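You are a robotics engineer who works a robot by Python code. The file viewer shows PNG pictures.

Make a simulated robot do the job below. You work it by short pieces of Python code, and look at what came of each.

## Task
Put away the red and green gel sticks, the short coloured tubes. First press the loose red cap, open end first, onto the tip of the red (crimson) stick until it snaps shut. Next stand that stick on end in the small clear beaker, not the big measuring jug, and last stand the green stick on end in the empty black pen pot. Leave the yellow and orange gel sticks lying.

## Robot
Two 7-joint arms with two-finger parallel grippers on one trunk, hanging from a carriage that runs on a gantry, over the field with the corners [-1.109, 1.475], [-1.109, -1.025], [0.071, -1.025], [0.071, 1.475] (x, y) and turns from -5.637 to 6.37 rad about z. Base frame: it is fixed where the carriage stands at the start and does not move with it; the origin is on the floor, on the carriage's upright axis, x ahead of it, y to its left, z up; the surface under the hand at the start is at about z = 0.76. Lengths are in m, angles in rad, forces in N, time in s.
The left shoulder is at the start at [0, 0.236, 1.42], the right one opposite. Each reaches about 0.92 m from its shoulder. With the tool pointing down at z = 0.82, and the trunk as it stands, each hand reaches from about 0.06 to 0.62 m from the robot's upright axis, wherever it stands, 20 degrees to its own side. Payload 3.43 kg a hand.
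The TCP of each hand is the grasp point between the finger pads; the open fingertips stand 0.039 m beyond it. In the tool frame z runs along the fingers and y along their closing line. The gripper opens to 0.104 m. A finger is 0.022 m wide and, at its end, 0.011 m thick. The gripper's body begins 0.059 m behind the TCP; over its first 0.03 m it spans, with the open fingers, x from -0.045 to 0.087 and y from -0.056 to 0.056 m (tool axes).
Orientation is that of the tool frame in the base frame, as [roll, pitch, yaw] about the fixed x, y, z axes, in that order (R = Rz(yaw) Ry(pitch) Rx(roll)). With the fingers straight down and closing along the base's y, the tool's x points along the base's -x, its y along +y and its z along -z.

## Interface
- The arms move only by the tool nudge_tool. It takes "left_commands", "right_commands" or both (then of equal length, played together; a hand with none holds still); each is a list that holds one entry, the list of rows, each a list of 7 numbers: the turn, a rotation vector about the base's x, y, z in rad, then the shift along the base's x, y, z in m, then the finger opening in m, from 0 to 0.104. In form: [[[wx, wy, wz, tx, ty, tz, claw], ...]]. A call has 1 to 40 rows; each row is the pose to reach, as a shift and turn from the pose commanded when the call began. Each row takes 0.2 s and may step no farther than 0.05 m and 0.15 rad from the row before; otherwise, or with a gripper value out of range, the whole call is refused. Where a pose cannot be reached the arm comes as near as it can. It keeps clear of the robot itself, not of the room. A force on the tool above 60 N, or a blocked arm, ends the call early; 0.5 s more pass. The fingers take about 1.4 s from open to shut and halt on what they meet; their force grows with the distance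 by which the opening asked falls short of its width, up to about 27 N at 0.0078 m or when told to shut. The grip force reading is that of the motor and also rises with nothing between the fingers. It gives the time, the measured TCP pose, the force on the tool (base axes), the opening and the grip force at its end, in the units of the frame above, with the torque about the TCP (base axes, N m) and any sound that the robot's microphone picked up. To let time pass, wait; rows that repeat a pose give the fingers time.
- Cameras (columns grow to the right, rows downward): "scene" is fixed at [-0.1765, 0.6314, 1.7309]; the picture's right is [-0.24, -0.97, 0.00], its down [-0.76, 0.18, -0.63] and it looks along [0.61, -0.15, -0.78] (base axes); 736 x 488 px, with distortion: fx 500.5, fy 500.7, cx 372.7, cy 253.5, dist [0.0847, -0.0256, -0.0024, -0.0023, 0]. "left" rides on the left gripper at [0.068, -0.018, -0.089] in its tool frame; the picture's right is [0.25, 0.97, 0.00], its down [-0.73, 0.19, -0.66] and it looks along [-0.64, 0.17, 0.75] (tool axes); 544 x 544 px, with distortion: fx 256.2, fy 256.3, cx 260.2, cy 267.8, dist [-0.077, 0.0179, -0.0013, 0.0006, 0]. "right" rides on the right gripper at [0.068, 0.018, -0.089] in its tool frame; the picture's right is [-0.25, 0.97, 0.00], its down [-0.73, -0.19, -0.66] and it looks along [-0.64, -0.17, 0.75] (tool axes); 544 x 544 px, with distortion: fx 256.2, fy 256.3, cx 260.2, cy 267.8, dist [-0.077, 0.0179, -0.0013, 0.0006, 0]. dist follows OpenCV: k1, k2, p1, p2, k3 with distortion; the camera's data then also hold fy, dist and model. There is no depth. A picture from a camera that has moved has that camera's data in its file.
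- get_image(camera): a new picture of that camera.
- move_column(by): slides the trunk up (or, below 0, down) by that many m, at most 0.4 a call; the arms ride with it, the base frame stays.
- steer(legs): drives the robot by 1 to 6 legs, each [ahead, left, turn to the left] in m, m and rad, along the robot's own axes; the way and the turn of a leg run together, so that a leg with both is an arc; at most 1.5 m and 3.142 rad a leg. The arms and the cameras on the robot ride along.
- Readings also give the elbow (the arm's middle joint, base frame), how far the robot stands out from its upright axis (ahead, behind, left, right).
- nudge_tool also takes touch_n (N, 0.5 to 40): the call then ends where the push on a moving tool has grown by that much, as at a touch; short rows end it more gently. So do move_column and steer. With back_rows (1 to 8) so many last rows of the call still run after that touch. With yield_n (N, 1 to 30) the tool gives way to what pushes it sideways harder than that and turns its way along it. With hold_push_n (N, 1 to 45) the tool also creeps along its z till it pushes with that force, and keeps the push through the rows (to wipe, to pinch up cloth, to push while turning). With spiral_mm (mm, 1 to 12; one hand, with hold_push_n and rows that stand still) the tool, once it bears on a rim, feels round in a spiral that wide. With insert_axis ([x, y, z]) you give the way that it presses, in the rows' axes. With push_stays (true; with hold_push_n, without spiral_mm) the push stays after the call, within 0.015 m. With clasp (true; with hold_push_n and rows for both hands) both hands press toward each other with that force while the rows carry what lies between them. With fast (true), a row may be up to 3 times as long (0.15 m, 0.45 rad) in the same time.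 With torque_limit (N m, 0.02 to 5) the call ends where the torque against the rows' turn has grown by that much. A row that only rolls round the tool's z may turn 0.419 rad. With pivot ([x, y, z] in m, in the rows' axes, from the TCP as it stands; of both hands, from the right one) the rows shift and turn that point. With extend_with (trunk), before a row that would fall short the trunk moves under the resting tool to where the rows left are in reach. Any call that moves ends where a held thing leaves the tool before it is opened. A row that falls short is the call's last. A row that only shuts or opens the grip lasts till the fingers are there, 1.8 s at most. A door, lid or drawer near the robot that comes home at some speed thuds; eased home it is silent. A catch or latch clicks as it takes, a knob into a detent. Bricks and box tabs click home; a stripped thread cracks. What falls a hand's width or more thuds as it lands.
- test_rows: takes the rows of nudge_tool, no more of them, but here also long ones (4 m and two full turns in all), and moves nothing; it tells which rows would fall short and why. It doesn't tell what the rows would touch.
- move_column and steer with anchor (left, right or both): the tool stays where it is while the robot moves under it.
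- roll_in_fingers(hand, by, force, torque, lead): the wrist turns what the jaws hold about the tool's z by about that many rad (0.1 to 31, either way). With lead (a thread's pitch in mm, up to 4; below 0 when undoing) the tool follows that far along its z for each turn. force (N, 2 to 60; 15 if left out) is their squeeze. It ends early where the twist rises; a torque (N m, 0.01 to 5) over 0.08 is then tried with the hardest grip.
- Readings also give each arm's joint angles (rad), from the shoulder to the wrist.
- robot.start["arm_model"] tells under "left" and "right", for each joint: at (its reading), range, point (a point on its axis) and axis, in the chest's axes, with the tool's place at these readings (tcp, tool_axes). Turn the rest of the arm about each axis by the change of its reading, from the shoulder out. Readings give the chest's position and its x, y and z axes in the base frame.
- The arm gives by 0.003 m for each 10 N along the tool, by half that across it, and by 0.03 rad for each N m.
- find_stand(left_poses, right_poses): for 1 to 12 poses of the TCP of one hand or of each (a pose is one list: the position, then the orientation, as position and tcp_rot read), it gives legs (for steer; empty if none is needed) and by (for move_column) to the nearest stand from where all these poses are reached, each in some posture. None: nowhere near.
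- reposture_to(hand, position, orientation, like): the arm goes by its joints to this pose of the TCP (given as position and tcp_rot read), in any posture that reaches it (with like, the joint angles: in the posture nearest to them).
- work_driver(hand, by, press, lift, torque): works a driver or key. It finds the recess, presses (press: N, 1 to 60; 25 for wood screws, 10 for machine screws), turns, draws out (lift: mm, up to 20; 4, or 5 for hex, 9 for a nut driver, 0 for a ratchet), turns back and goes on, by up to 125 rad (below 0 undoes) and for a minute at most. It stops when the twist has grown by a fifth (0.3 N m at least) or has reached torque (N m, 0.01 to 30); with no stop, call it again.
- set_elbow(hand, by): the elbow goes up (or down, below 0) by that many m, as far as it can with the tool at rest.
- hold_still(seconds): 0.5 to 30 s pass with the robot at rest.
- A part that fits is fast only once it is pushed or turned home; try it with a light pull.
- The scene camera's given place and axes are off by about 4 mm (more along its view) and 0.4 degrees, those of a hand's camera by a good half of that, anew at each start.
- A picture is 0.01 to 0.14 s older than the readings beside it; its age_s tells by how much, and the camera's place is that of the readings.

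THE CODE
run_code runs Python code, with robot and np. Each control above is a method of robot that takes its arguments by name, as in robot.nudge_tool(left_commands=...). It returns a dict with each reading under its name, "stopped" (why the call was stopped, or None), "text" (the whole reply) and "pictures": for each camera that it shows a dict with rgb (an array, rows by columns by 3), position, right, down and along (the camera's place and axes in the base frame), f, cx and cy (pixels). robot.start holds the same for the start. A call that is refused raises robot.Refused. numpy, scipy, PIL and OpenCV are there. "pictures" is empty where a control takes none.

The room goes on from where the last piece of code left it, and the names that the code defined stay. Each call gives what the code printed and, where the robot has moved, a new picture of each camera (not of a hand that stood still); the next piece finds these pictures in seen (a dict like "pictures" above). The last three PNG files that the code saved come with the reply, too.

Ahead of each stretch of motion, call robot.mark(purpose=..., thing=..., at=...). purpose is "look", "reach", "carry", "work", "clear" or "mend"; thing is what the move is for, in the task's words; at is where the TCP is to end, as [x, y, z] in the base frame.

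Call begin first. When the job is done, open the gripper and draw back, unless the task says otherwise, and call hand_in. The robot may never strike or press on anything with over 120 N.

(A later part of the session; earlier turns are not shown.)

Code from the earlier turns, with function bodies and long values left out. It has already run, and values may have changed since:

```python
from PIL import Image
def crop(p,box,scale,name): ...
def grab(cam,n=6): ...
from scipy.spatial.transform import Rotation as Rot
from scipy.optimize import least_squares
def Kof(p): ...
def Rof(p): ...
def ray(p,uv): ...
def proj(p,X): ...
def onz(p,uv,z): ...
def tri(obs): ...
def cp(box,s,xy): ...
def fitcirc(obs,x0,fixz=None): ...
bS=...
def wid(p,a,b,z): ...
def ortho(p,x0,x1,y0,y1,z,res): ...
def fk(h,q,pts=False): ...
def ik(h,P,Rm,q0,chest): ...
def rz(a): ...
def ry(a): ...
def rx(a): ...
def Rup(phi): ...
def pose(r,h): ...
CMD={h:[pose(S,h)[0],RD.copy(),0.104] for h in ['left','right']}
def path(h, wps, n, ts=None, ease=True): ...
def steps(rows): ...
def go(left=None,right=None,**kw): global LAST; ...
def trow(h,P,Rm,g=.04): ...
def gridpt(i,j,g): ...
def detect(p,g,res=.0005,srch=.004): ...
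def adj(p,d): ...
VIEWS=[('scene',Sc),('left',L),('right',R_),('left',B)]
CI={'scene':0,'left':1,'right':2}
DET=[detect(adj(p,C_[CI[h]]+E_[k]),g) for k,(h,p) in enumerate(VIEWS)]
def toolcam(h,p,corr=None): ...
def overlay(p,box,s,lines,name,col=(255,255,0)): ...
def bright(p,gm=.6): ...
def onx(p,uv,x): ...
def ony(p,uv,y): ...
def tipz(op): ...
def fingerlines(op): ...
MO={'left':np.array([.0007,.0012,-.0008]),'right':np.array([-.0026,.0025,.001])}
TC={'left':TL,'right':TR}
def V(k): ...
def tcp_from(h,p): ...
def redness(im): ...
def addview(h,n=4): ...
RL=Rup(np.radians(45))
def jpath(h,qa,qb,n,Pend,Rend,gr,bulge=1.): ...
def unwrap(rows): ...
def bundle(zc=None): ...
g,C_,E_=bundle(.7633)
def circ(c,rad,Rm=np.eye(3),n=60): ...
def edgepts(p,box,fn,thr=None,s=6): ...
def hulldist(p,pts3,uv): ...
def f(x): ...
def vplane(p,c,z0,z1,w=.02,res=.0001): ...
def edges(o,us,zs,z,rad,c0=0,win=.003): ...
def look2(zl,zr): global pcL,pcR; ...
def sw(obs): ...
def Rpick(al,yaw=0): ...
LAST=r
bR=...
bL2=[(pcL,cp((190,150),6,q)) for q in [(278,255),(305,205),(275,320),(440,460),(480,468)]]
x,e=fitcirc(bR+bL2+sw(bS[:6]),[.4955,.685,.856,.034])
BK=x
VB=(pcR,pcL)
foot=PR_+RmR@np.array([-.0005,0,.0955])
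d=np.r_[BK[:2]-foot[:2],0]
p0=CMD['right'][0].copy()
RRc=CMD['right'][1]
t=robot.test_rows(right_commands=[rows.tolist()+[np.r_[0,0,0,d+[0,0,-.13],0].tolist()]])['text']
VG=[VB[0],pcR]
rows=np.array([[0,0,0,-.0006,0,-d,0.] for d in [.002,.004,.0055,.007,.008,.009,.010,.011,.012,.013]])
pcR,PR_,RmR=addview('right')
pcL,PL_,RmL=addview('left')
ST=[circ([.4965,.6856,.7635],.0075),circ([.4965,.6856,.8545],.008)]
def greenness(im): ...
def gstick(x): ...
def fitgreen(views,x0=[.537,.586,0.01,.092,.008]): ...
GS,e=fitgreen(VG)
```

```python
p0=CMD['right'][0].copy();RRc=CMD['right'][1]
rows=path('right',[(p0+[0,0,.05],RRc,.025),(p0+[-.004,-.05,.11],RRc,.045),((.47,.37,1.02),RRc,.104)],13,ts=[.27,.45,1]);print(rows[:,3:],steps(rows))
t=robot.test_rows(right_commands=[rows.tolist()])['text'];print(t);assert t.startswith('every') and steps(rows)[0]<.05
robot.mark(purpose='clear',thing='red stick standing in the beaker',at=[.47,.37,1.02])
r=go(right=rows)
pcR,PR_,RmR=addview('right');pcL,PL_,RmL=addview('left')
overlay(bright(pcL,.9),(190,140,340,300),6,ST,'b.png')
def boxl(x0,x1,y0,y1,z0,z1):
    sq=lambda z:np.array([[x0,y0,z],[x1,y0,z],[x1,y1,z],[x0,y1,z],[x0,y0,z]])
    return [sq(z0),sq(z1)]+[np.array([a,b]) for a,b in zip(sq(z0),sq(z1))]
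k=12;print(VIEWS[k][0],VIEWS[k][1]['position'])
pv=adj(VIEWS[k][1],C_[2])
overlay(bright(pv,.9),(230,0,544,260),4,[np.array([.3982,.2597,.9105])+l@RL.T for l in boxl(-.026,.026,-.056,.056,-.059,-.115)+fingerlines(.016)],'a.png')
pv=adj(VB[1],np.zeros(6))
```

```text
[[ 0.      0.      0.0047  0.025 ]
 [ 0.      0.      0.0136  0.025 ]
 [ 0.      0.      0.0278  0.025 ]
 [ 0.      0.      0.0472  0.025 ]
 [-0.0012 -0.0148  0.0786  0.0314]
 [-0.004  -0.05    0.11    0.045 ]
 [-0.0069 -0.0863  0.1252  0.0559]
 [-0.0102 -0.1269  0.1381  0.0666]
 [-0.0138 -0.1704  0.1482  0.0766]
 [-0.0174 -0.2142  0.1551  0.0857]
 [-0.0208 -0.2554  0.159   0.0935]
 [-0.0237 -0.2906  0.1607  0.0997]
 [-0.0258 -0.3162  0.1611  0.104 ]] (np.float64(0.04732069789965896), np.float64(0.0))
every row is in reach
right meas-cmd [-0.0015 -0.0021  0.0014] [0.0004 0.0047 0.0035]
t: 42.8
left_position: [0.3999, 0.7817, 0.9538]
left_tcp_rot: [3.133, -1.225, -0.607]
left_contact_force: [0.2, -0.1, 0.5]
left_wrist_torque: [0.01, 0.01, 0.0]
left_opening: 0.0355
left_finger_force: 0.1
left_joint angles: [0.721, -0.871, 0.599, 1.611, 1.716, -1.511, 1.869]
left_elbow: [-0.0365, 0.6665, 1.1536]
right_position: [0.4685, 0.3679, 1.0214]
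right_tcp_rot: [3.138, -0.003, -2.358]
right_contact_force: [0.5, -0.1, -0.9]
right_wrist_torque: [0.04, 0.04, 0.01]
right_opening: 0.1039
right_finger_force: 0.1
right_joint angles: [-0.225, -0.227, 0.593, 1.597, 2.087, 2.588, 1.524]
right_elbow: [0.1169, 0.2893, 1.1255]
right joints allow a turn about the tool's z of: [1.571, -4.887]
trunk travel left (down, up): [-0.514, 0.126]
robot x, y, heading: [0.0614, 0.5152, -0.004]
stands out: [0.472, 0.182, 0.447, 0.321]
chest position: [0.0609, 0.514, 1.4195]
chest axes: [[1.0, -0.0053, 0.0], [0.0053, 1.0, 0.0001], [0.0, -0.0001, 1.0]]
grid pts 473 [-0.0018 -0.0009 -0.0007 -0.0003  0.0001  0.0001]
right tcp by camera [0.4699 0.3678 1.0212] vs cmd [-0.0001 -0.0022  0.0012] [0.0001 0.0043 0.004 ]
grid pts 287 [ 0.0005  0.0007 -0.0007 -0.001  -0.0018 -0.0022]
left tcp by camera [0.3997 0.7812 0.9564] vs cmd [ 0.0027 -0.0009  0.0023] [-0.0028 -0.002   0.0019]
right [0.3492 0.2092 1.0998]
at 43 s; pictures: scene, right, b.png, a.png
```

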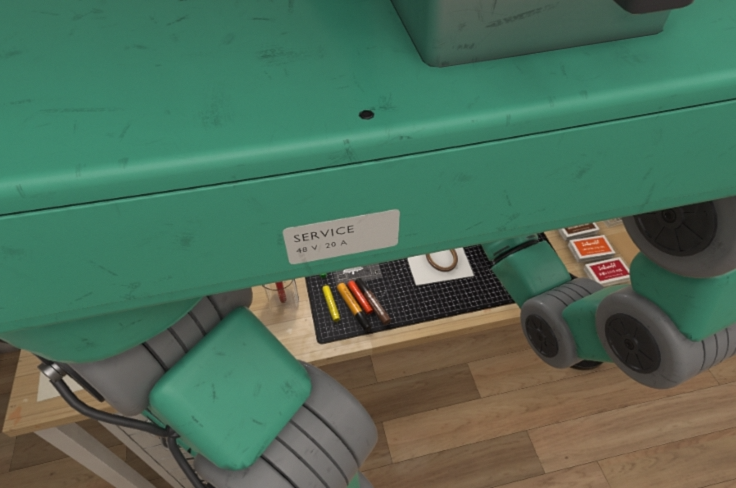

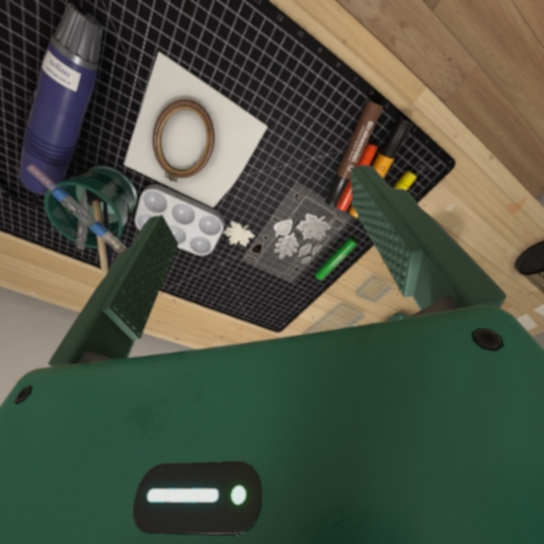

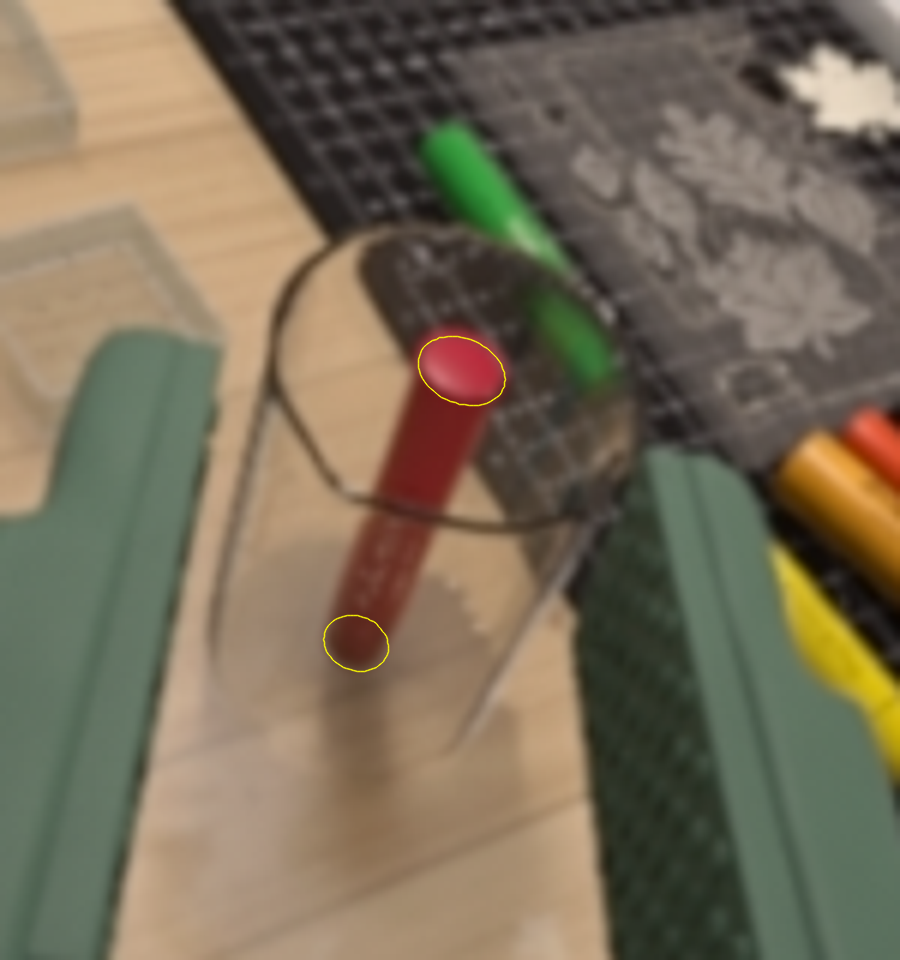

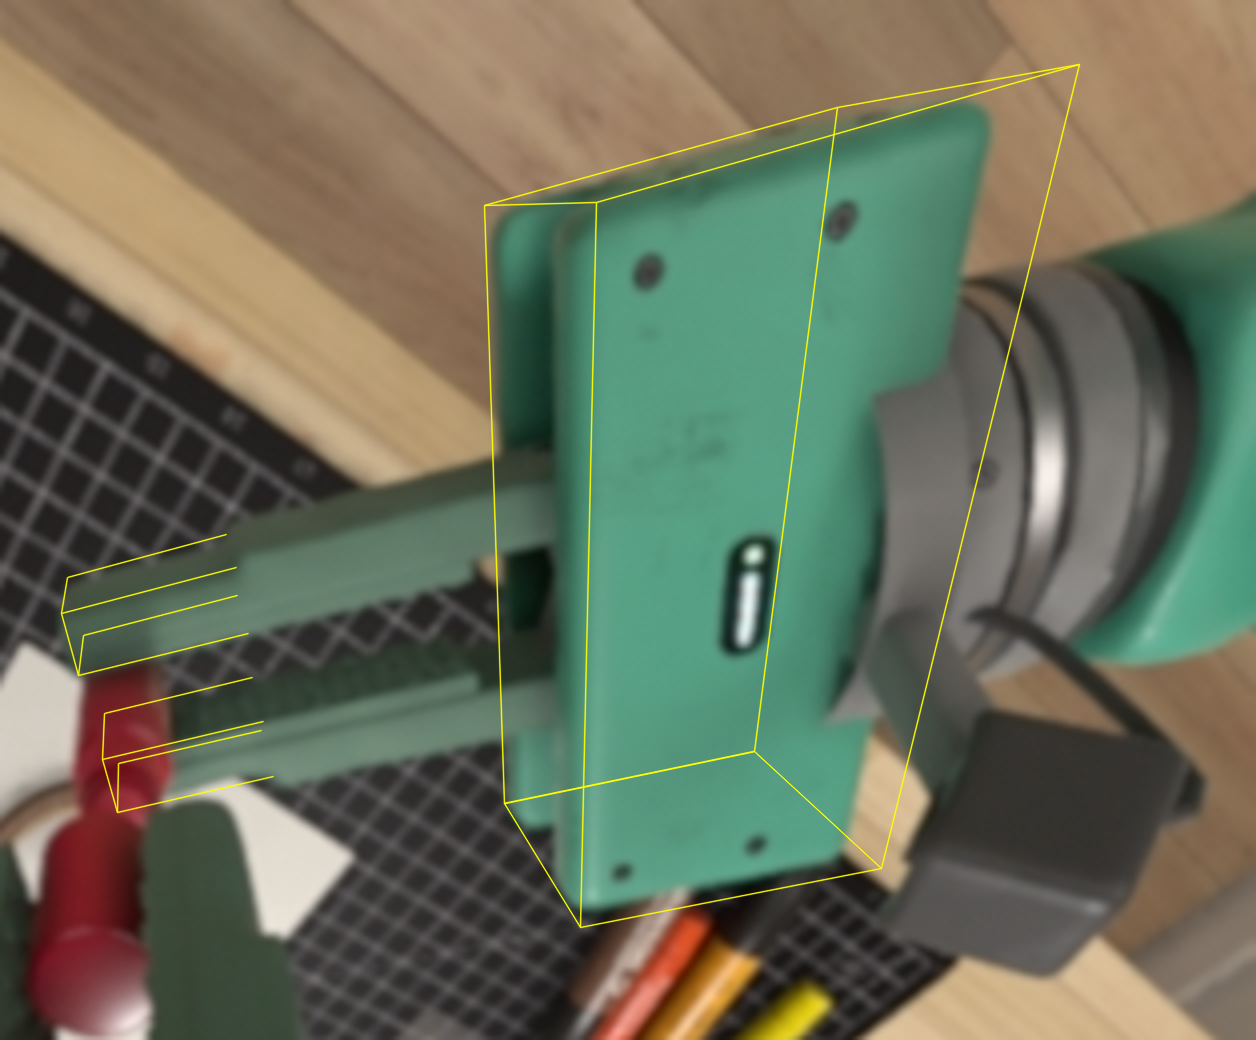

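```python
def boxpts(x0,x1,y0,y1,z0,z1,st=.003):
    a=[np.linspace(p,q,max(2,int(abs(q-p)/st)+2)) for p,q in((x0,x1),(y0,y1),(z0,z1))]
    X=np.array(np.meshgrid(*a,indexing='ij'));m=np.ones(X.shape[1:],bool);m[1:-1,1:-1,1:-1]=False
    return X[:,m].T
def fingpts(op):
    t=tipz(op);return np.vstack([b for s in(-1,1) for b in (boxpts(-.011,.011,s*op/2,s*(op/2+.011),t,t-.022,.0015),boxpts(-.0115,.0115,s*op/2,s*(op/2+.0145),t-.022,-.059,.0015))])
BODY=np.vstack([boxpts(-.022,.022,-.056,.056,-.058,-.112),boxpts(-.045,-.022,-.022,.022,-.059,-.11),boxpts(.05,.09,-.04,.002,-.075,-.125,.005),boxpts(-.04,.04,-.04,.04,-.112,-.16,.006),boxpts(-.06,.06,-.06,.06,-.16,-.27,.01)])
def cyl_d(X,c,rad,top): 
    dr=np.linalg.norm(X[:,:2]-c[:2],axis=1)-rad;dz=X[:,2]-top
    return np.where((dr>0)&(dz>0),np.hypot(dr,dz),np.maximum(dr,dz)).min()
POT=np.array([.3845,.922,.8544,.039])
al=np.radians(50);RG=Rpick(al,GS[2])
C1=np.array([GS[0]+.0085,GS[1],g[2]+.0018]);PG=C1-RG@np.array([-.011,0,tipz(.016)+.0005]);print('grasp tcp',PG)
X=PG+np.vstack([BODY,fingpts(.026)])@RG.T;print('beaker clr',cyl_d(X,BK,.036,.856),'body low',(PG+BODY@RG.T)[:,2].min(),'finger low',X[:,2].min())
PRE=PG+np.array([-.03,-.003,.045])
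ch=np.array(LAST['chest position']);Rch=rz(-.0053)
def ikw(h,P,Rm,q0): return ik(h,Rch.T@(P-ch),Rch.T@Rm,q0,np.zeros(3))
qa=np.array(LAST['left_joint angles']);qb,e=ikw('left',PRE,RG,np.array([-.5,-.4,.45,1.25,2.1,.6,1.]));print(qb,e)
for b in [1,.5,0]:
    rows=unwrap(jpath('left',qa,qb,14,PRE,RG,.026,b))
    cl=[]
    for w in rows:
        X=CMD['left'][0]+w[3:6]+np.vstack([BODY,fingpts(.036)])@(Rot.from_rotvec(w[:3]).as_matrix()@CMD['left'][1]).T
        cl.append([cyl_d(X,BK,.04,.856),cyl_d(X,POT,.042,.856)])
    print(b,steps(rows),np.min(cl,0),robot.test_rows(left_commands=[rows.tolist()+[trow('left',PG,RG,.026)]])['text']);print(np.c_[rows[:,:3],rows[:,3:6]+CMD['left'][0]])
rows=path('left',[((.44,.64,.915),Rpick(np.radians(56),np.radians(-10)),.028),(PRE,RG,.026)],10)
print(steps(rows),robot.test_rows(left_commands=[rows.tolist()+[trow('left',PG,RG,.026)]])['text'])
```

```text
grasp tcp [0.535  0.5851 0.7879]
beaker clr 0.008062264029561353 body low 0.7913808858620422 finger low 0.7635582240859168
[-0.5397 -0.4427  0.4854  1.2409  2.2036  0.7318  0.8306] 2.60669901519577e-06
1 (np.float64(0.03300381633504096), np.float64(0.09908582168245962)) [0.0032 0.0835] every row is in reach
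[[-0.0123 -0.0429  0.0277  0.414   0.7789  0.9595]
 [-0.029  -0.0915  0.0664  0.435   0.7744  0.9656]
 [-0.0493 -0.1378  0.1157  0.4582  0.7685  0.9714]
 [-0.0712 -0.1742  0.1748  0.4819  0.7608  0.9753]
 [-0.0918 -0.1936  0.2415  0.5046  0.751   0.9757]
 [-0.1075 -0.1913  0.3123  0.5247  0.7386  0.9713]
 [-0.1145 -0.1651  0.3828  0.5407  0.7232  0.9614]
 [-0.11   -0.1159  0.4483  0.5514  0.7047  0.9463]
 [-0.0923 -0.0478  0.5047  0.5559  0.6834  0.9271]
 [-0.0623  0.0331  0.5492  0.5537  0.6604  0.9054]
 [-0.0225  0.1195  0.581   0.5456  0.6372  0.8835]
 [ 0.0227  0.2036  0.601   0.5331  0.6154  0.8631]
 [ 0.0677  0.2786  0.6115  0.5186  0.5966  0.8459]
 [ 0.1066  0.3383  0.6156  0.505   0.5821  0.8329]]
0.5 (np.float64(0.025513852101532952), np.float64(0.08860432757575985)) [-0.0017  0.0738] every row is in reach
[[-0.0222 -0.0297  0.034   0.4079  0.7762  0.9542]
 [-0.0472 -0.062   0.0763  0.4214  0.7684  0.9539]
 [-0.0715 -0.0911  0.1248  0.4366  0.7587  0.9527]
 [-0.092  -0.1116  0.1779  0.4525  0.7472  0.95  ]
 [-0.1061 -0.1193  0.234   0.4683  0.7341  0.9452]
 [-0.1118 -0.1112  0.2918  0.483   0.7192  0.9378]
 [-0.1077 -0.0862  0.3492  0.4959  0.7027  0.9275]
 [-0.0932 -0.045   0.4044  0.506   0.6845  0.9145]
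 [-0.0689  0.0101  0.4555  0.5129  0.6652  0.8997]
 [-0.0368  0.0756  0.501   0.5163  0.6454  0.8838]
 [ 0.0005  0.1468  0.54    0.5163  0.6262  0.8683]
 [ 0.0394  0.2182  0.5721  0.5137  0.6086  0.854 ]
 [ 0.0761  0.2841  0.5973  0.5095  0.5936  0.842 ]
 [ 0.1066  0.3383  0.6156  0.505   0.5821  0.8329]]
0 (np.float64(0.022906236601360198), np.float64(0.08102332640645583)) [-0.0114  0.0823] every row is in reach
[[-0.0323 -0.0164  0.0405  0.4017  0.7735  0.9489]
 [-0.066  -0.0321  0.0872  0.4077  0.7623  0.9421]
 [-0.0945 -0.0431  0.135   0.415   0.7489  0.934 ]
 [-0.1133 -0.0468  0.1807  0.4232  0.7337  0.9248]
 [-0.1199 -0.0418  0.2237  0.432   0.7172  0.9148]
 [-0.1141 -0.0275  0.265   0.4414  0.6999  0.9043]
 [-0.0973 -0.0041  0.3067  0.451   0.6821  0.8935]
 [-0.0719  0.0284  0.3502  0.4606  0.6643  0.8827]
 [-0.041   0.0696  0.3965  0.47    0.647   0.8722]
 [-0.0075  0.1188  0.4451  0.4789  0.6305  0.8622]
 [ 0.026   0.1742  0.4943  0.487   0.6153  0.8531]
 [ 0.0573  0.2328  0.5413  0.4943  0.6019  0.8449]
 [ 0.0847  0.2895  0.5827  0.5003  0.5907  0.8381]
 [ 0.1066  0.3383  0.6156  0.505   0.5821  0.8329]]
(np.float64(0.03233298729015493), np.float64(0.10406450177952851)) left hand would fall short: row 5, 6, 7, 8, 9, 10, 11 (row 5: joint 2, 7 at its end (1 is at the shoulder); short by 0.01 m and 0.035 rad; another posture of the arm reaches the last pose; with extend_with the robot looks for a place from which the rows are in reach)
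at 43 s; pictures: scene
```

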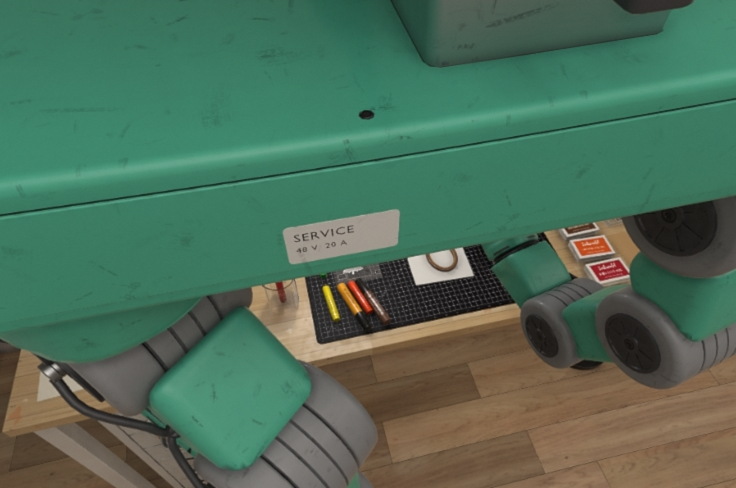

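```python
def jpath2(h,qa,qb,base,Rend):
    # base: rows giving TCP shifts and openings; wrist joints are interpolated
    P0_,R0,_=CMD[h];n=len(base);rows=[];Pend=P0_+base[-1,3:6]
    Ta,Ra=fk(h,qa);Tb,Rb=fk(h,qb)
    ea=Rot.from_matrix(R0@Ra.T).as_rotvec();eb=Rot.from_matrix(Rend@Rb.T).as_rotvec()
    u=np.arange(1,n+1)/n;u=.4*u+.6*(u*u*(3-2*u))
    for w,b in zip(u,base):
        q=qa+(qb-qa)*w;Tg=P0_+b[3:6]-(P0_-Ta)*(1-w)-(Pend-Tb)*w
        x=least_squares(lambda x:np.r_[fk(h,np.r_[x,q[4:]])[0]-Tg,1e-3*(x-q[:4])],q[:4]).x
        Rt=Rot.from_rotvec(ea*(1-w)+eb*w).as_matrix()@fk(h,np.r_[x,q[4:]])[1]
        rows.append(np.r_[Rot.from_matrix(Rt@R0.T).as_rotvec(),b[3:]])
    return np.array(rows)
def clear(rows,extra=None,op=.036):
    cl=[];pts=np.vstack([BODY,fingpts(op)]+([extra] if extra is not None else []))
    for w in rows:
        X=CMD['left'][0]+w[3:6]+pts@(Rot.from_rotvec(w[:3]).as_matrix()@CMD['left'][1]).T
        cl.append([cyl_d(X,BK,.036,.856),cyl_d(X,POT,.042,.856),X[:,2].min()])
    return np.array(cl)
PRE=PG+np.array([-.035,-.003,.04]);qb,e=ikw('left',PRE,RG,qb)
base=path('left',[((.455,.67,.93),RG,.03),((.485,.595,.885),RG,.026),(PRE,RG,.026)],14,ts=[.45,.78,1])
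rows=jpath2('left',qa,qb,base,RG);cl=clear(rows);print(np.c_[rows[:,:3],rows[:,3:6]+CMD['left'][0],cl],steps(rows))
t=robot.test_rows(left_commands=[rows.tolist()+[trow('left',PG,RG,.026)]])['text'];print(t)
assert t.startswith('every') and cl[:,0].min()>.018
robot.mark(purpose='reach',thing='green gel stick',at=PG.tolist())
r=go(left=rows)
pcL,PL_,RmL=addview('left')
overlay(bright(pcL,.8),(180,60,360,300),4.5,gstick(GS)+[PL_+l@RmL.T for l in fingerlines(r['left_opening'])],'a.png');
```

```text
[[-0.023  -0.0208  0.0254  0.4026  0.7724  0.9537  0.105   0.0914  0.9293]
 [-0.0512 -0.0446  0.0575  0.4103  0.7587  0.9524  0.0955  0.0953  0.9253]
 [-0.079  -0.0657  0.0924  0.4195  0.7418  0.9498  0.0854  0.0896  0.9202]
 [-0.1015 -0.0794  0.128   0.4296  0.7226  0.9457  0.0751  0.0883  0.9142]
 [-0.1152 -0.0829  0.1643  0.4401  0.7018  0.94    0.066   0.0941  0.9077]
 [-0.1185 -0.075   0.2024  0.4504  0.6801  0.9333  0.0588  0.1072  0.9013]
 [-0.1114 -0.0552  0.2417  0.4602  0.6574  0.9256  0.0503  0.1264  0.8949]
 [-0.0943 -0.0208  0.2786  0.4691  0.6324  0.9148  0.0387  0.1501  0.8869]
 [-0.0678  0.0267  0.3244  0.4771  0.6104  0.9017  0.0309  0.1747  0.8777]
 [-0.0343  0.0849  0.3857  0.484   0.5963  0.8874  0.0278  0.1957  0.8648]
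 [ 0.0034  0.1517  0.4554  0.4897  0.5895  0.8717  0.0277  0.2122  0.8479]
 [ 0.043   0.2223  0.5194  0.4943  0.5849  0.8546  0.0313  0.2263  0.8299]
 [ 0.0792  0.2876  0.5745  0.4977  0.5826  0.8393  0.031   0.2371  0.814 ]
 [ 0.1066  0.3383  0.6156  0.5     0.5821  0.8279  0.028   0.2443  0.8024]] (np.float64(0.02864753537558688), np.float64(0.10336309014538325))
every row is in reach
left meas-cmd [0.0003 0.     0.0006] [-0.0016 -0.0073  0.0002]
t: 46.1
left_position: [0.5003, 0.5821, 0.8285]
left_tcp_rot: [3.139, -0.88, 0.008]
left_contact_force: [-0.3, -0.8, -0.4]
left_wrist_torque: [0.02, 0.01, 0.02]
left_opening: 0.0248
left_finger_force: 0.1
left_joint angles: [-0.548, -0.604, 0.853, 0.941, 2.11, 0.658, 0.99]
left_elbow: [0.0477, 0.7573, 1.1415]
right_position: [0.4688, 0.3677, 1.0213]
right_tcp_rot: [3.14, -0.006, -2.361]
right_contact_force: [0.4, -0.8, -0.2]
right_wrist_torque: [0.02, -0.02, 0.0]
right_opening: 0.1039
right_finger_force: 0.1
right_joint angles: [-0.225, -0.225, 0.595, 1.593, 2.084, 2.588, 1.524]
right_elbow: [0.1185, 0.2914, 1.1269]
left joints allow a turn about the tool's z of: [4.538, -2.094]
trunk travel left (down, up): [-0.514, 0.126]
robot x, y, heading: [0.0614, 0.5152, -0.004]
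stands out: [0.472, 0.167, 0.366, 0.321]
chest position: [0.0608, 0.514, 1.4195]
chest axes: [[1.0, -0.0053, -0.0001], [0.0053, 1.0, 0.0001], [0.0001, -0.0001, 1.0]]
grid pts 328 [-0.0008 -0.0017 -0.0002  0.0018 -0.0009 -0.0001]
left tcp by camera [0.5023 0.5811 0.8306] vs cmd [ 0.0023 -0.0009  0.0027] [-0.0001 -0.0077  0.0014]
at 46 s; pictures: scene, left, a.png
```

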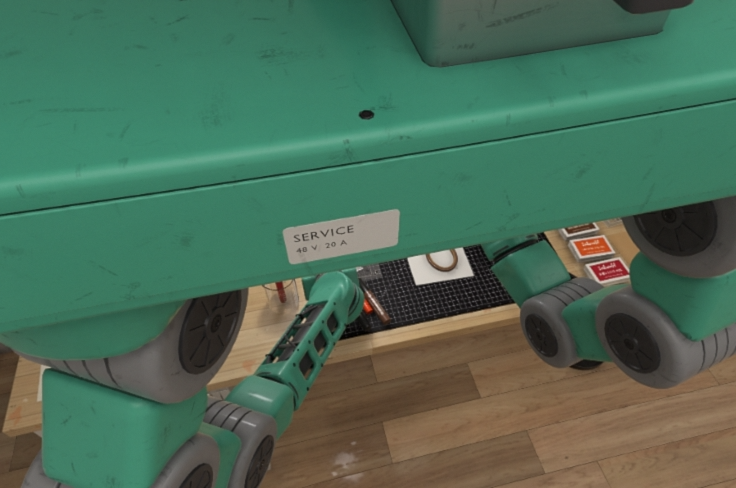

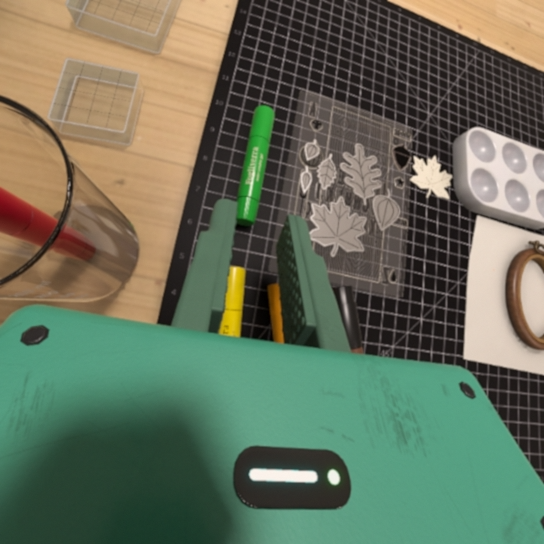

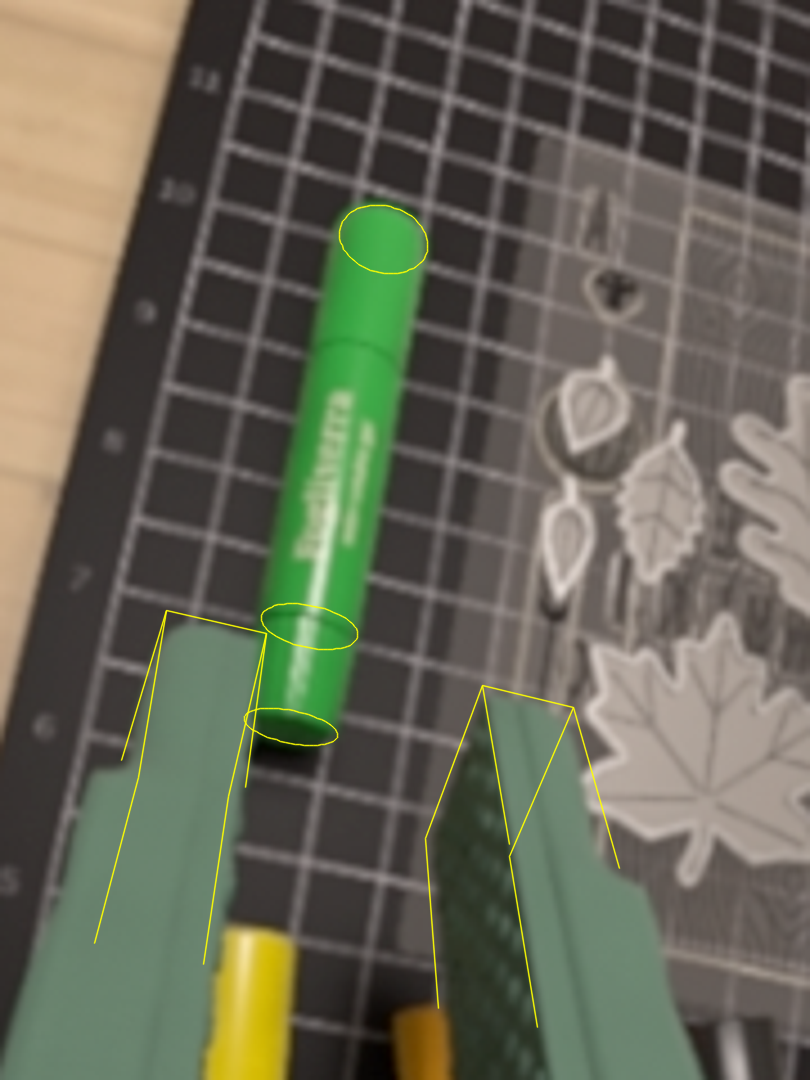

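```python
ALLV,ALLD=list(VIEWS),list(DET)
print([(k,h,len(d),np.round(p['position'],2).tolist()) for k,((h,p),d) in enumerate(zip(VIEWS,DET))])
keep=[];seenp=[]
for k,((h,p),d) in enumerate(zip(ALLV,ALLD)):
    if len(d)>100 and all(np.linalg.norm(p['position']-s)>.012 for s in seenp): keep.append(k);seenp.append(p['position'])
VIEWS[:]=[ALLV[k] for k in keep];DET[:]=[ALLD[k] for k in keep];print(keep)
gold=g.copy();g,C_,E_=bundle(.7633)
for h in MO: print(h,adj(TC[h],C_[CI[h]])['position'])
n=len(VIEWS);pcL=V(n-1);PL_,RmL=tcp_from('left',pcL);print('tcp',PL_,PL_-CMD['left'][0],Rot.from_matrix(RmL@RG.T).as_rotvec())
vs=[V(k) for k in range(n) if VIEWS[k][0]=='right' and VIEWS[k][1]['position'][1]>.6]+[pcL]
GS,e=fitgreen(vs);print('green',GS,e)
BK[:3]+=g[:3]-gold[:3];POT[:3]+=g[:3]-gold[:3];print(BK,POT)
overlay(bright(pcL,.8),(0,60,360,360),3,gstick(GS)+[circ(BK[:3],.0355)]+[PL_+l@RmL.T for l in fingerlines(.0248)],'a.png');
```

```text
[(0, 'scene', 383, [-0.18, 0.63, 1.73]), (1, 'left', 351, [0.26, 0.37, 1.24]), (2, 'right', 377, [0.41, 0.03, 1.21]), (3, 'left', 343, [0.35, 0.17, 0.96]), (4, 'right', 359, [0.41, 0.03, 1.21]), (5, 'left', 183, [0.34, 0.18, 0.88]), (6, 'left', 178, [0.34, 0.17, 0.88]), (7, 'left', 336, [0.33, 0.2, 0.97]), (8, 'left', 0, [0.35, 0.33, 0.98]), (9, 'right', 244, [0.35, 0.09, 0.95]), (10, 'right', 119, [0.34, 0.09, 0.88]), (11, 'right', 135, [0.34, 0.09, 0.88]), (12, 'right', 388, [0.35, 0.21, 1.1]), (13, 'left', 28, [0.35, 0.33, 0.98]), (14, 'right', 382, [0.35, 0.21, 1.08]), (15, 'left', 33, [0.35, 0.33, 0.98]), (16, 'right', 346, [0.35, 0.21, 1.07]), (17, 'left', 91, [0.35, 0.33, 0.98]), (18, 'right', 318, [0.35, 0.21, 1.06]), (19, 'left', 70, [0.35, 0.33, 0.98]), (20, 'right', 364, [0.35, 0.21, 1.07]), (21, 'left', 95, [0.35, 0.33, 0.98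]), (22, 'right', 367, [0.35, 0.21, 1.07]), (23, 'left', 80, [0.35, 0.33, 0.98]), (24, 'right', 462, [0.37, 0.14, 1.07]), (25, 'left', 297, [0.3, 0.32, 1.05]), (26, 'right', 195, [0.44, 0.65, 1.07]), (27, 'left', 267, [0.36, 0.83, 1.05]), (28, 'right', 121, [0.44, 0.65, 0.96]), (29, 'left', 165, [0.36, 0.83, 1.05]), (30, 'right', 111, [0.44, 0.65, 0.95]), (31, 'right', 110, [0.44, 0.65, 0.95]), (32, 'left', 164, [0.36, 0.83, 1.05]), (33, 'right', 473, [0.41, 0.33, 1.11]), (34, 'left', 287, [0.36, 0.83, 1.05]), (35, 'left', 328, [0.48, 0.6, 0.94])]
[0, 1, 2, 3, 5, 7, 9, 10, 12, 14, 16, 24, 25, 26, 27, 28, 33, 35]
grid [0.5946 0.3237 0.7633 0.0002 0.0127] [0.0003 0.0003 0.0005 0.0006 0.    ]
[[-0.0031  0.0007  0.0108  0.0005 -0.0029 -0.0003]
 [ 0.0009  0.0007 -0.0036  0.0001  0.0039  0.0011]
 [ 0.002   0.0015 -0.0009  0.0007 -0.0002 -0.0024]]
[[-0.0001  0.      0.      0.     -0.0001 -0.    ]
 [-0.0001  0.0007 -0.0001 -0.0005 -0.0002  0.0005]
 [-0.0007  0.0006 -0.0005 -0.0007 -0.0006  0.    ]
 [ 0.      0.     -0.0002 -0.      0.0006  0.0001]
 [-0.0004 -0.0006 -0.0003  0.001   0.0015  0.0002]
 [ 0.0011  0.     -0.0001 -0.0004 -0.0002 -0.0007]
 [ 0.0013  0.0001  0.0001 -0.0014  0.0001 -0.    ]
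 [ 0.      0.0011  0.001  -0.0017  0.0007  0.0015]
 [ 0.0002  0.0004 -0.0004  0.0018 -0.0003 -0.0007]
 [-0.0005  0.0002  0.0005  0.0007  0.0008 -0.0014]
 [-0.0006 -0.0011 -0.0004  0.0011 -0.0012 -0.0005]
 [-0.0002 -0.0008  0.0001  0.0008 -0.0015  0.0014]
 [-0.0009  0.0003 -0.     -0.0003 -0.0013  0.0016]
 [ 0.0001 -0.0002  0.0003  0.0008  0.0006 -0.0002]
 [ 0.0007  0.0007 -0.     -0.0016 -0.     -0.0019]
 [-0.0003  0.0004 -0.0003 -0.0001  0.0004 -0.0007]
 [-0.001  -0.0003 -0.0007 -0.0013 -0.0003  0.0001]
 [-0.0003 -0.0009  0.0005  0.0016  0.0003  0.0003]]
left [ 0.07   -0.0176 -0.0922]
right [ 0.067   0.0198 -0.0906]
tcp [0.5018 0.5802 0.8299] [ 0.0018 -0.0018  0.0019] [-0.0013 -0.0079  0.0008]
green [0.5364 0.5849 0.0028 0.0915 0.0078] 3.268974207500164
[0.4959 0.6841 0.8543 0.0344] [0.3836 0.9212 0.8551 0.039 ]
at 46 s; pictures: a.png
```

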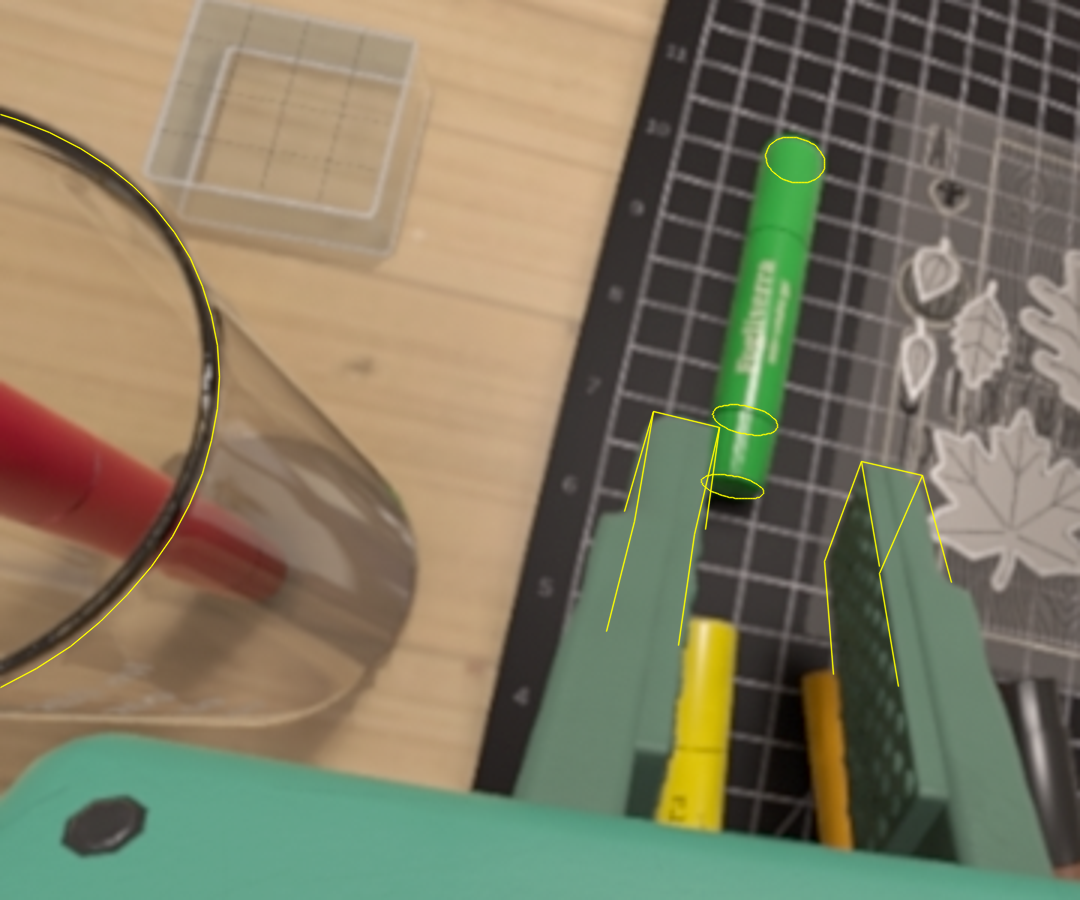

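```python
GS=np.array([.5365,.5844,.004,.091,.0078])
rows=path('left',[((.519,.5852,.808),RG,.026),((.5334,.5852,.7878),RG,.026)],6);print(np.c_[rows[:,3:6]+CMD['left'][0],clear(rows,op=.025)])
robot.mark(purpose='reach',thing='green gel stick',at=[.5346,.5844,.7886])
r=go(left=rows,touch_n=3.)
pcL,PL_,RmL=addview('left')
a=np.array([GS[0],GS[1],g[2]+.008]);print('near end in tool',RmL.T@(a-PL_),'lowest finger',(PL_+fingpts(r['left_opening'])@RmL.T)[:,2].min()-g[2],'beaker',cyl_d(PL_+BODY@RmL.T,BK,.0355,.856))
overlay(bright(pcL,.8),(180,40,360,280),4.5,gstick(GS)+[PL_+l@RmL.T for l in fingerlines(r['left_opening'])],'a.png');
pcR,_,_=addview('right');overlay(bright(pcR,.8),(300,200,400,300),10,gstick(GS)+[PL_+l@RmL.T for l in fingerlines(r['left_opening'])],'b.png');
```

```text
[[0.5042 0.5831 0.824  0.0222 0.2413 0.7997]
 [0.5108 0.5844 0.8173 0.0152 0.2385 0.7931]
 [0.5181 0.5852 0.8091 0.0093 0.2363 0.7849]
 [0.5249 0.5852 0.8004 0.0071 0.2354 0.7762]
 [0.5302 0.5852 0.7928 0.0071 0.235  0.7685]
 [0.5334 0.5852 0.7878 0.0071 0.2349 0.7635]]
left meas-cmd [ 0.0027 -0.002   0.0022] [-0.0022 -0.0074 -0.0006]
t: 48.6
left_position: [0.5361, 0.5832, 0.79]
left_tcp_rot: [3.138, -0.88, 0.008]
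left_contact_force: [-1.8, 0.9, 0.8]
left_wrist_torque: [0.03, -0.01, -0.01]
left_opening: 0.0248
left_finger_force: 0.0
left_joint angles: [-0.489, -0.368, 0.695, 0.778, 2.054, 0.546, 1.091]
left_elbow: [0.0912, 0.7357, 1.1281]
right_position: [0.469, 0.3675, 1.0214]
right_tcp_rot: [-3.141, -0.006, -2.361]
right_contact_force: [-0.7, 0.2, 0.1]
right_wrist_torque: [0.01, -0.01, 0.0]
right_opening: 0.1039
right_finger_force: 0.0
right_joint angles: [-0.225, -0.225, 0.595, 1.593, 2.084, 2.588, 1.524]
right_elbow: [0.1185, 0.2914, 1.1269]
left joints allow a turn about the tool's z of: [4.538, -2.094]
trunk travel left (down, up): [-0.514, 0.126]
robot x, y, heading: [0.0614, 0.5151, -0.004]
stands out: [0.5, 0.135, 0.341, 0.321]
chest position: [0.061, 0.5139, 1.4195]
chest axes: [[1.0, -0.0053, 0.0001], [0.0053, 1.0, 0.0], [-0.0001, 0.0, 1.0]]
grid pts 233 [-0.0006 -0.0004 -0.0004 -0.0005  0.0004  0.0004]
left tcp by camera [0.5359 0.5833 0.7908] vs cmd [ 0.0025 -0.0019  0.003 ] [-0.0023 -0.0079  0.0004]
near end in tool [-0.0147 -0.0011  0.0129] lowest finger 0.003345453816354871 beaker 0.009415523838934077
grid pts 467 [ 0.0004  0.0003 -0.0007 -0.0012 -0.0016 -0.001 ]
right tcp by camera [0.4706 0.3685 1.0212] vs cmd [ 0.0006 -0.0015  0.0012] [-0.0038  0.004   0.0032]
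at 49 s; pictures: scene, left, a.png, b.png
```

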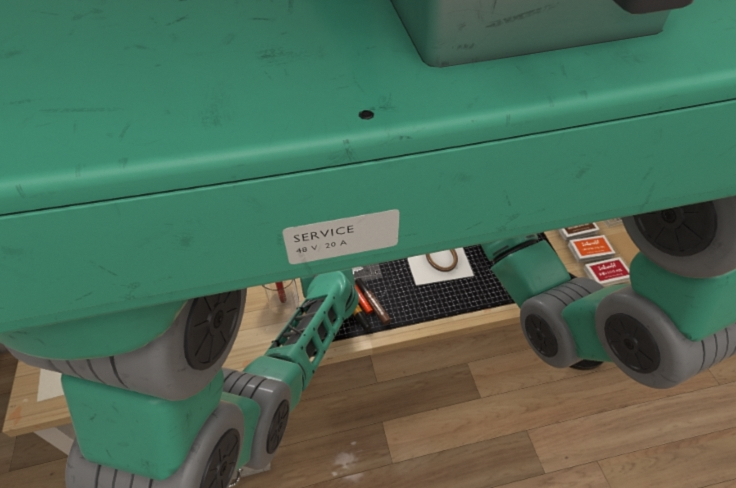

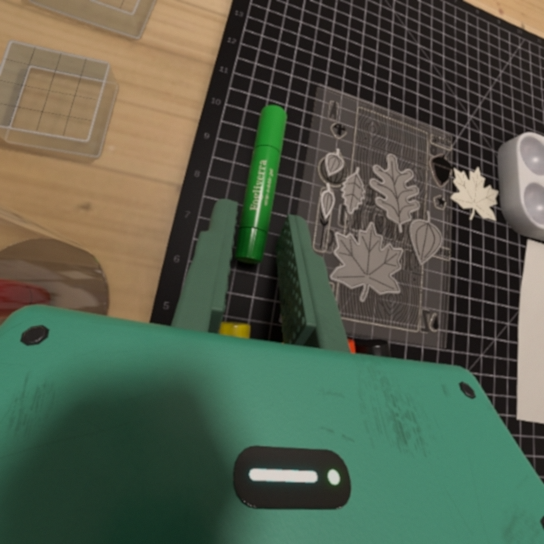

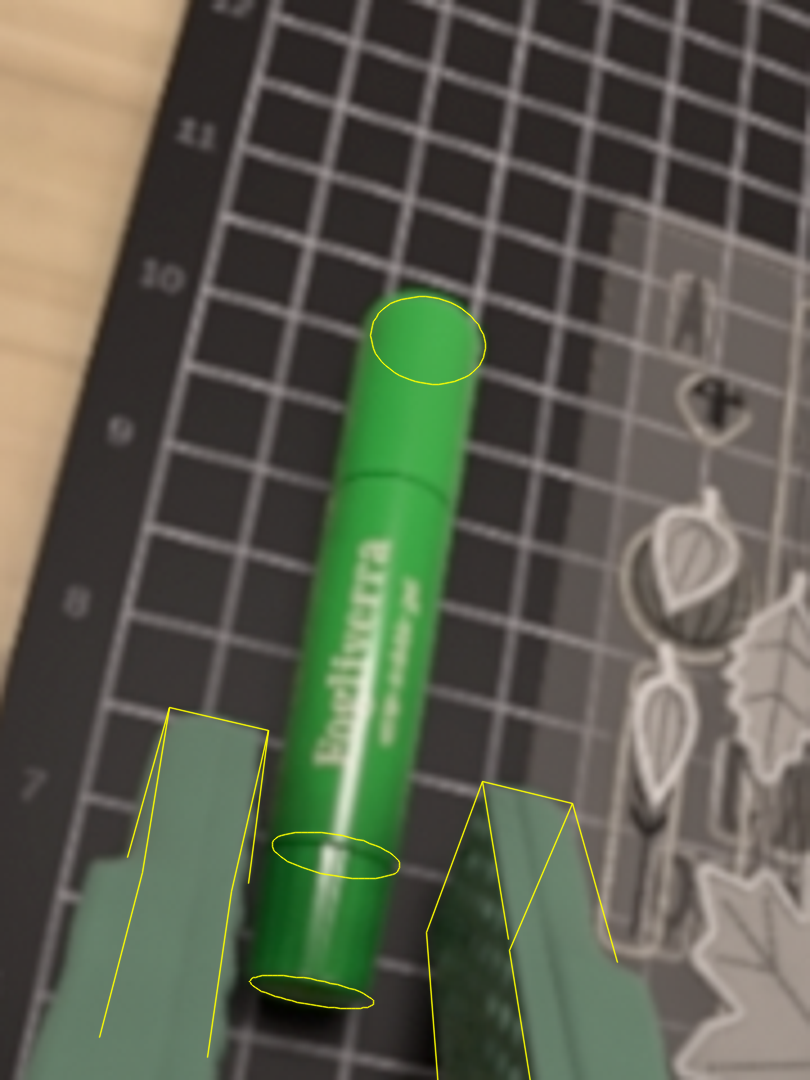

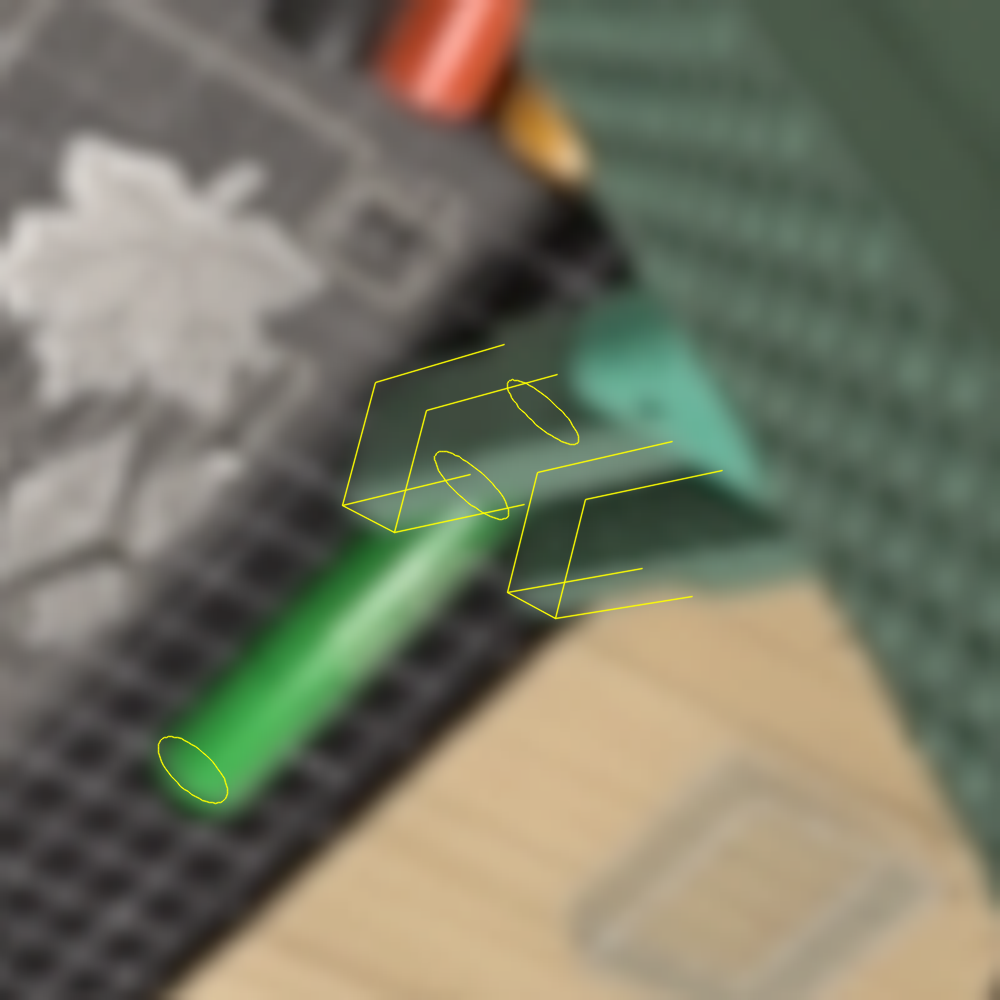

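```python
q=robot.get_image(camera='left');print(q.keys(),q['text'])
if 'left_contact_force' not in q:
    q=robot.hold_still(seconds=.5)
print({k:v for k,v in q.items() if 'left' in k and ('force' in k or 'torque' in k)})
o=np.hstack([ortho(p,.47,.56,.53,.62,g[2]+.008,.0002) for p in (V(15),V(17),pcL)]);Image.fromarray(o).save('a.png')
```

```text
dict_keys(['stopped', 'text', 'taken', 'pictures']) taken
{'left_contact_force': [0.3, -0.2, -0.5], 'left_mean force': [0.09, 0.13, 0.16], 'left_wrist_torque': [0.0, 0.01, -0.01], 'left_finger_force': 0.1}
at 49 s; pictures: scene, a.png
```

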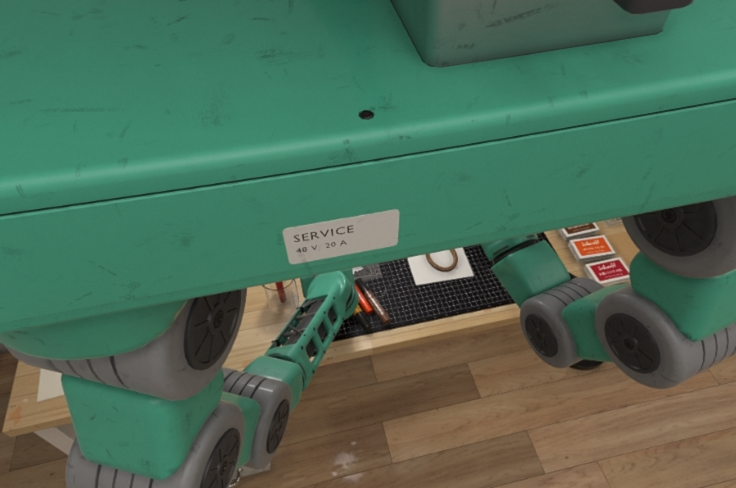

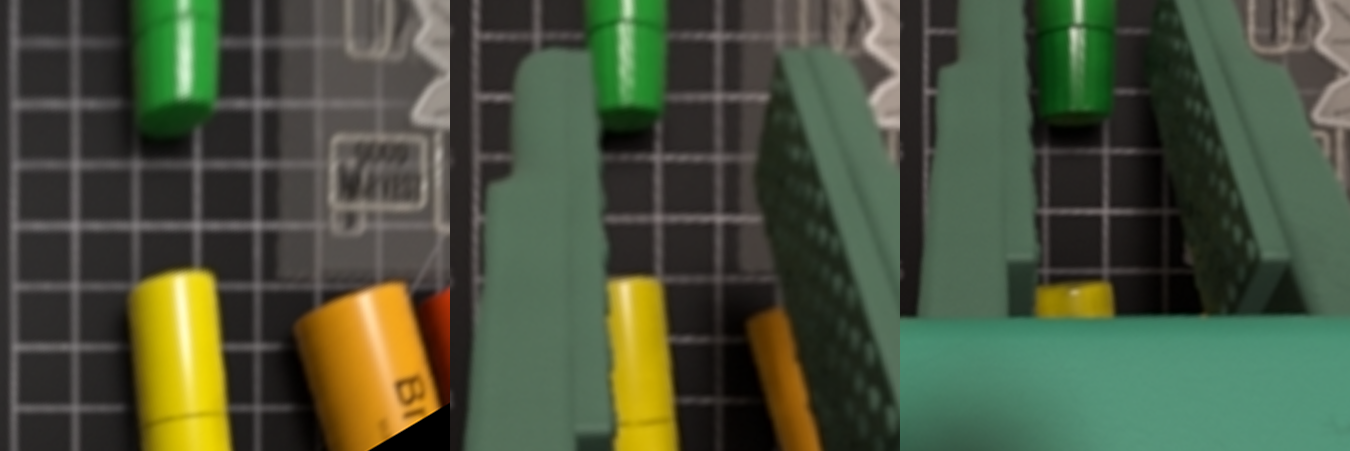

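```python
robot.mark(purpose='reach',thing='green gel stick',at=[.535,.5844,.788])
r=go(left=[[0,0,0,-.001,.001,-.0027,.025],[0,0,0,-.001,.001,-.0027,0.]])
pcL,PL_,RmL=addview('left');REFG=(pcL,PL_,RmL)
print('near end in tool',RmL.T@(a-PL_),'lowest finger',(PL_+fingpts(r['left_opening'])@RmL.T)[:,2].min()-g[2],'beaker',cyl_d(PL_+BODY@RmL.T,BK,.0355,.856))
overlay(bright(pcL,.8),(180,80,360,280),5,gstick(GS)+[PL_+l@RmL.T for l in fingerlines(r['left_opening'])],'a.png');
pcR,_,_=addview('right');overlay(bright(pcR,.8),(300,200,400,300),10,gstick(GS),'b.png');
```

```text
left meas-cmd [ 0.0018 -0.0016  0.0008] [-0.0016 -0.0073  0.0002]
t: 50.2
left_position: [0.5342, 0.5846, 0.7859]
left_tcp_rot: [3.139, -0.88, 0.008]
left_contact_force: [0.5, 1.4, 1.9]
left_wrist_torque: [0.04, -0.04, 0.04]
left_opening: 0.0161
left_finger_force: 26.9
left_joint angles: [-0.489, -0.365, 0.686, 0.777, 2.046, 0.539, 1.103]
left_elbow: [0.0882, 0.7332, 1.1299]
right_position: [0.469, 0.3677, 1.0213]
right_tcp_rot: [3.14, -0.006, -2.361]
right_contact_force: [-0.5, -0.1, 0.1]
right_wrist_torque: [0.02, 0.0, 0.01]
right_opening: 0.1039
right_finger_force: 0.0
right_joint angles: [-0.225, -0.225, 0.595, 1.593, 2.086, 2.588, 1.524]
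right_elbow: [0.1185, 0.2914, 1.1269]
left joints allow a turn about the tool's z of: [4.538, -2.094]
trunk travel left (down, up): [-0.514, 0.126]
robot x, y, heading: [0.0614, 0.5152, -0.004]
stands out: [0.497, 0.135, 0.341, 0.321]
chest position: [0.061, 0.514, 1.4195]
chest axes: [[1.0, -0.0053, 0.0001], [0.0053, 1.0, 0.0001], [-0.0001, -0.0001, 1.0]]
grid pts 219 [-0.0001 -0.001  -0.0007  0.0001 -0.0001 -0.0001]
left tcp by camera [0.5353 0.5849 0.7876] vs cmd [ 0.0029 -0.0013  0.0025] [-0.001  -0.0079  0.0002]
near end in tool [-0.0118  0.0005  0.0113] lowest finger 0.001190006240429975 beaker 0.007872690696962295
grid pts 470 [ 0.0004  0.0005 -0.0006 -0.0013 -0.0017 -0.0008]
right tcp by camera [0.4708 0.3688 1.0212] vs cmd [ 0.0008 -0.0012  0.0012] [-0.0033  0.0041  0.0031]
at 50 s; pictures: scene, left, a.png, b.png
```

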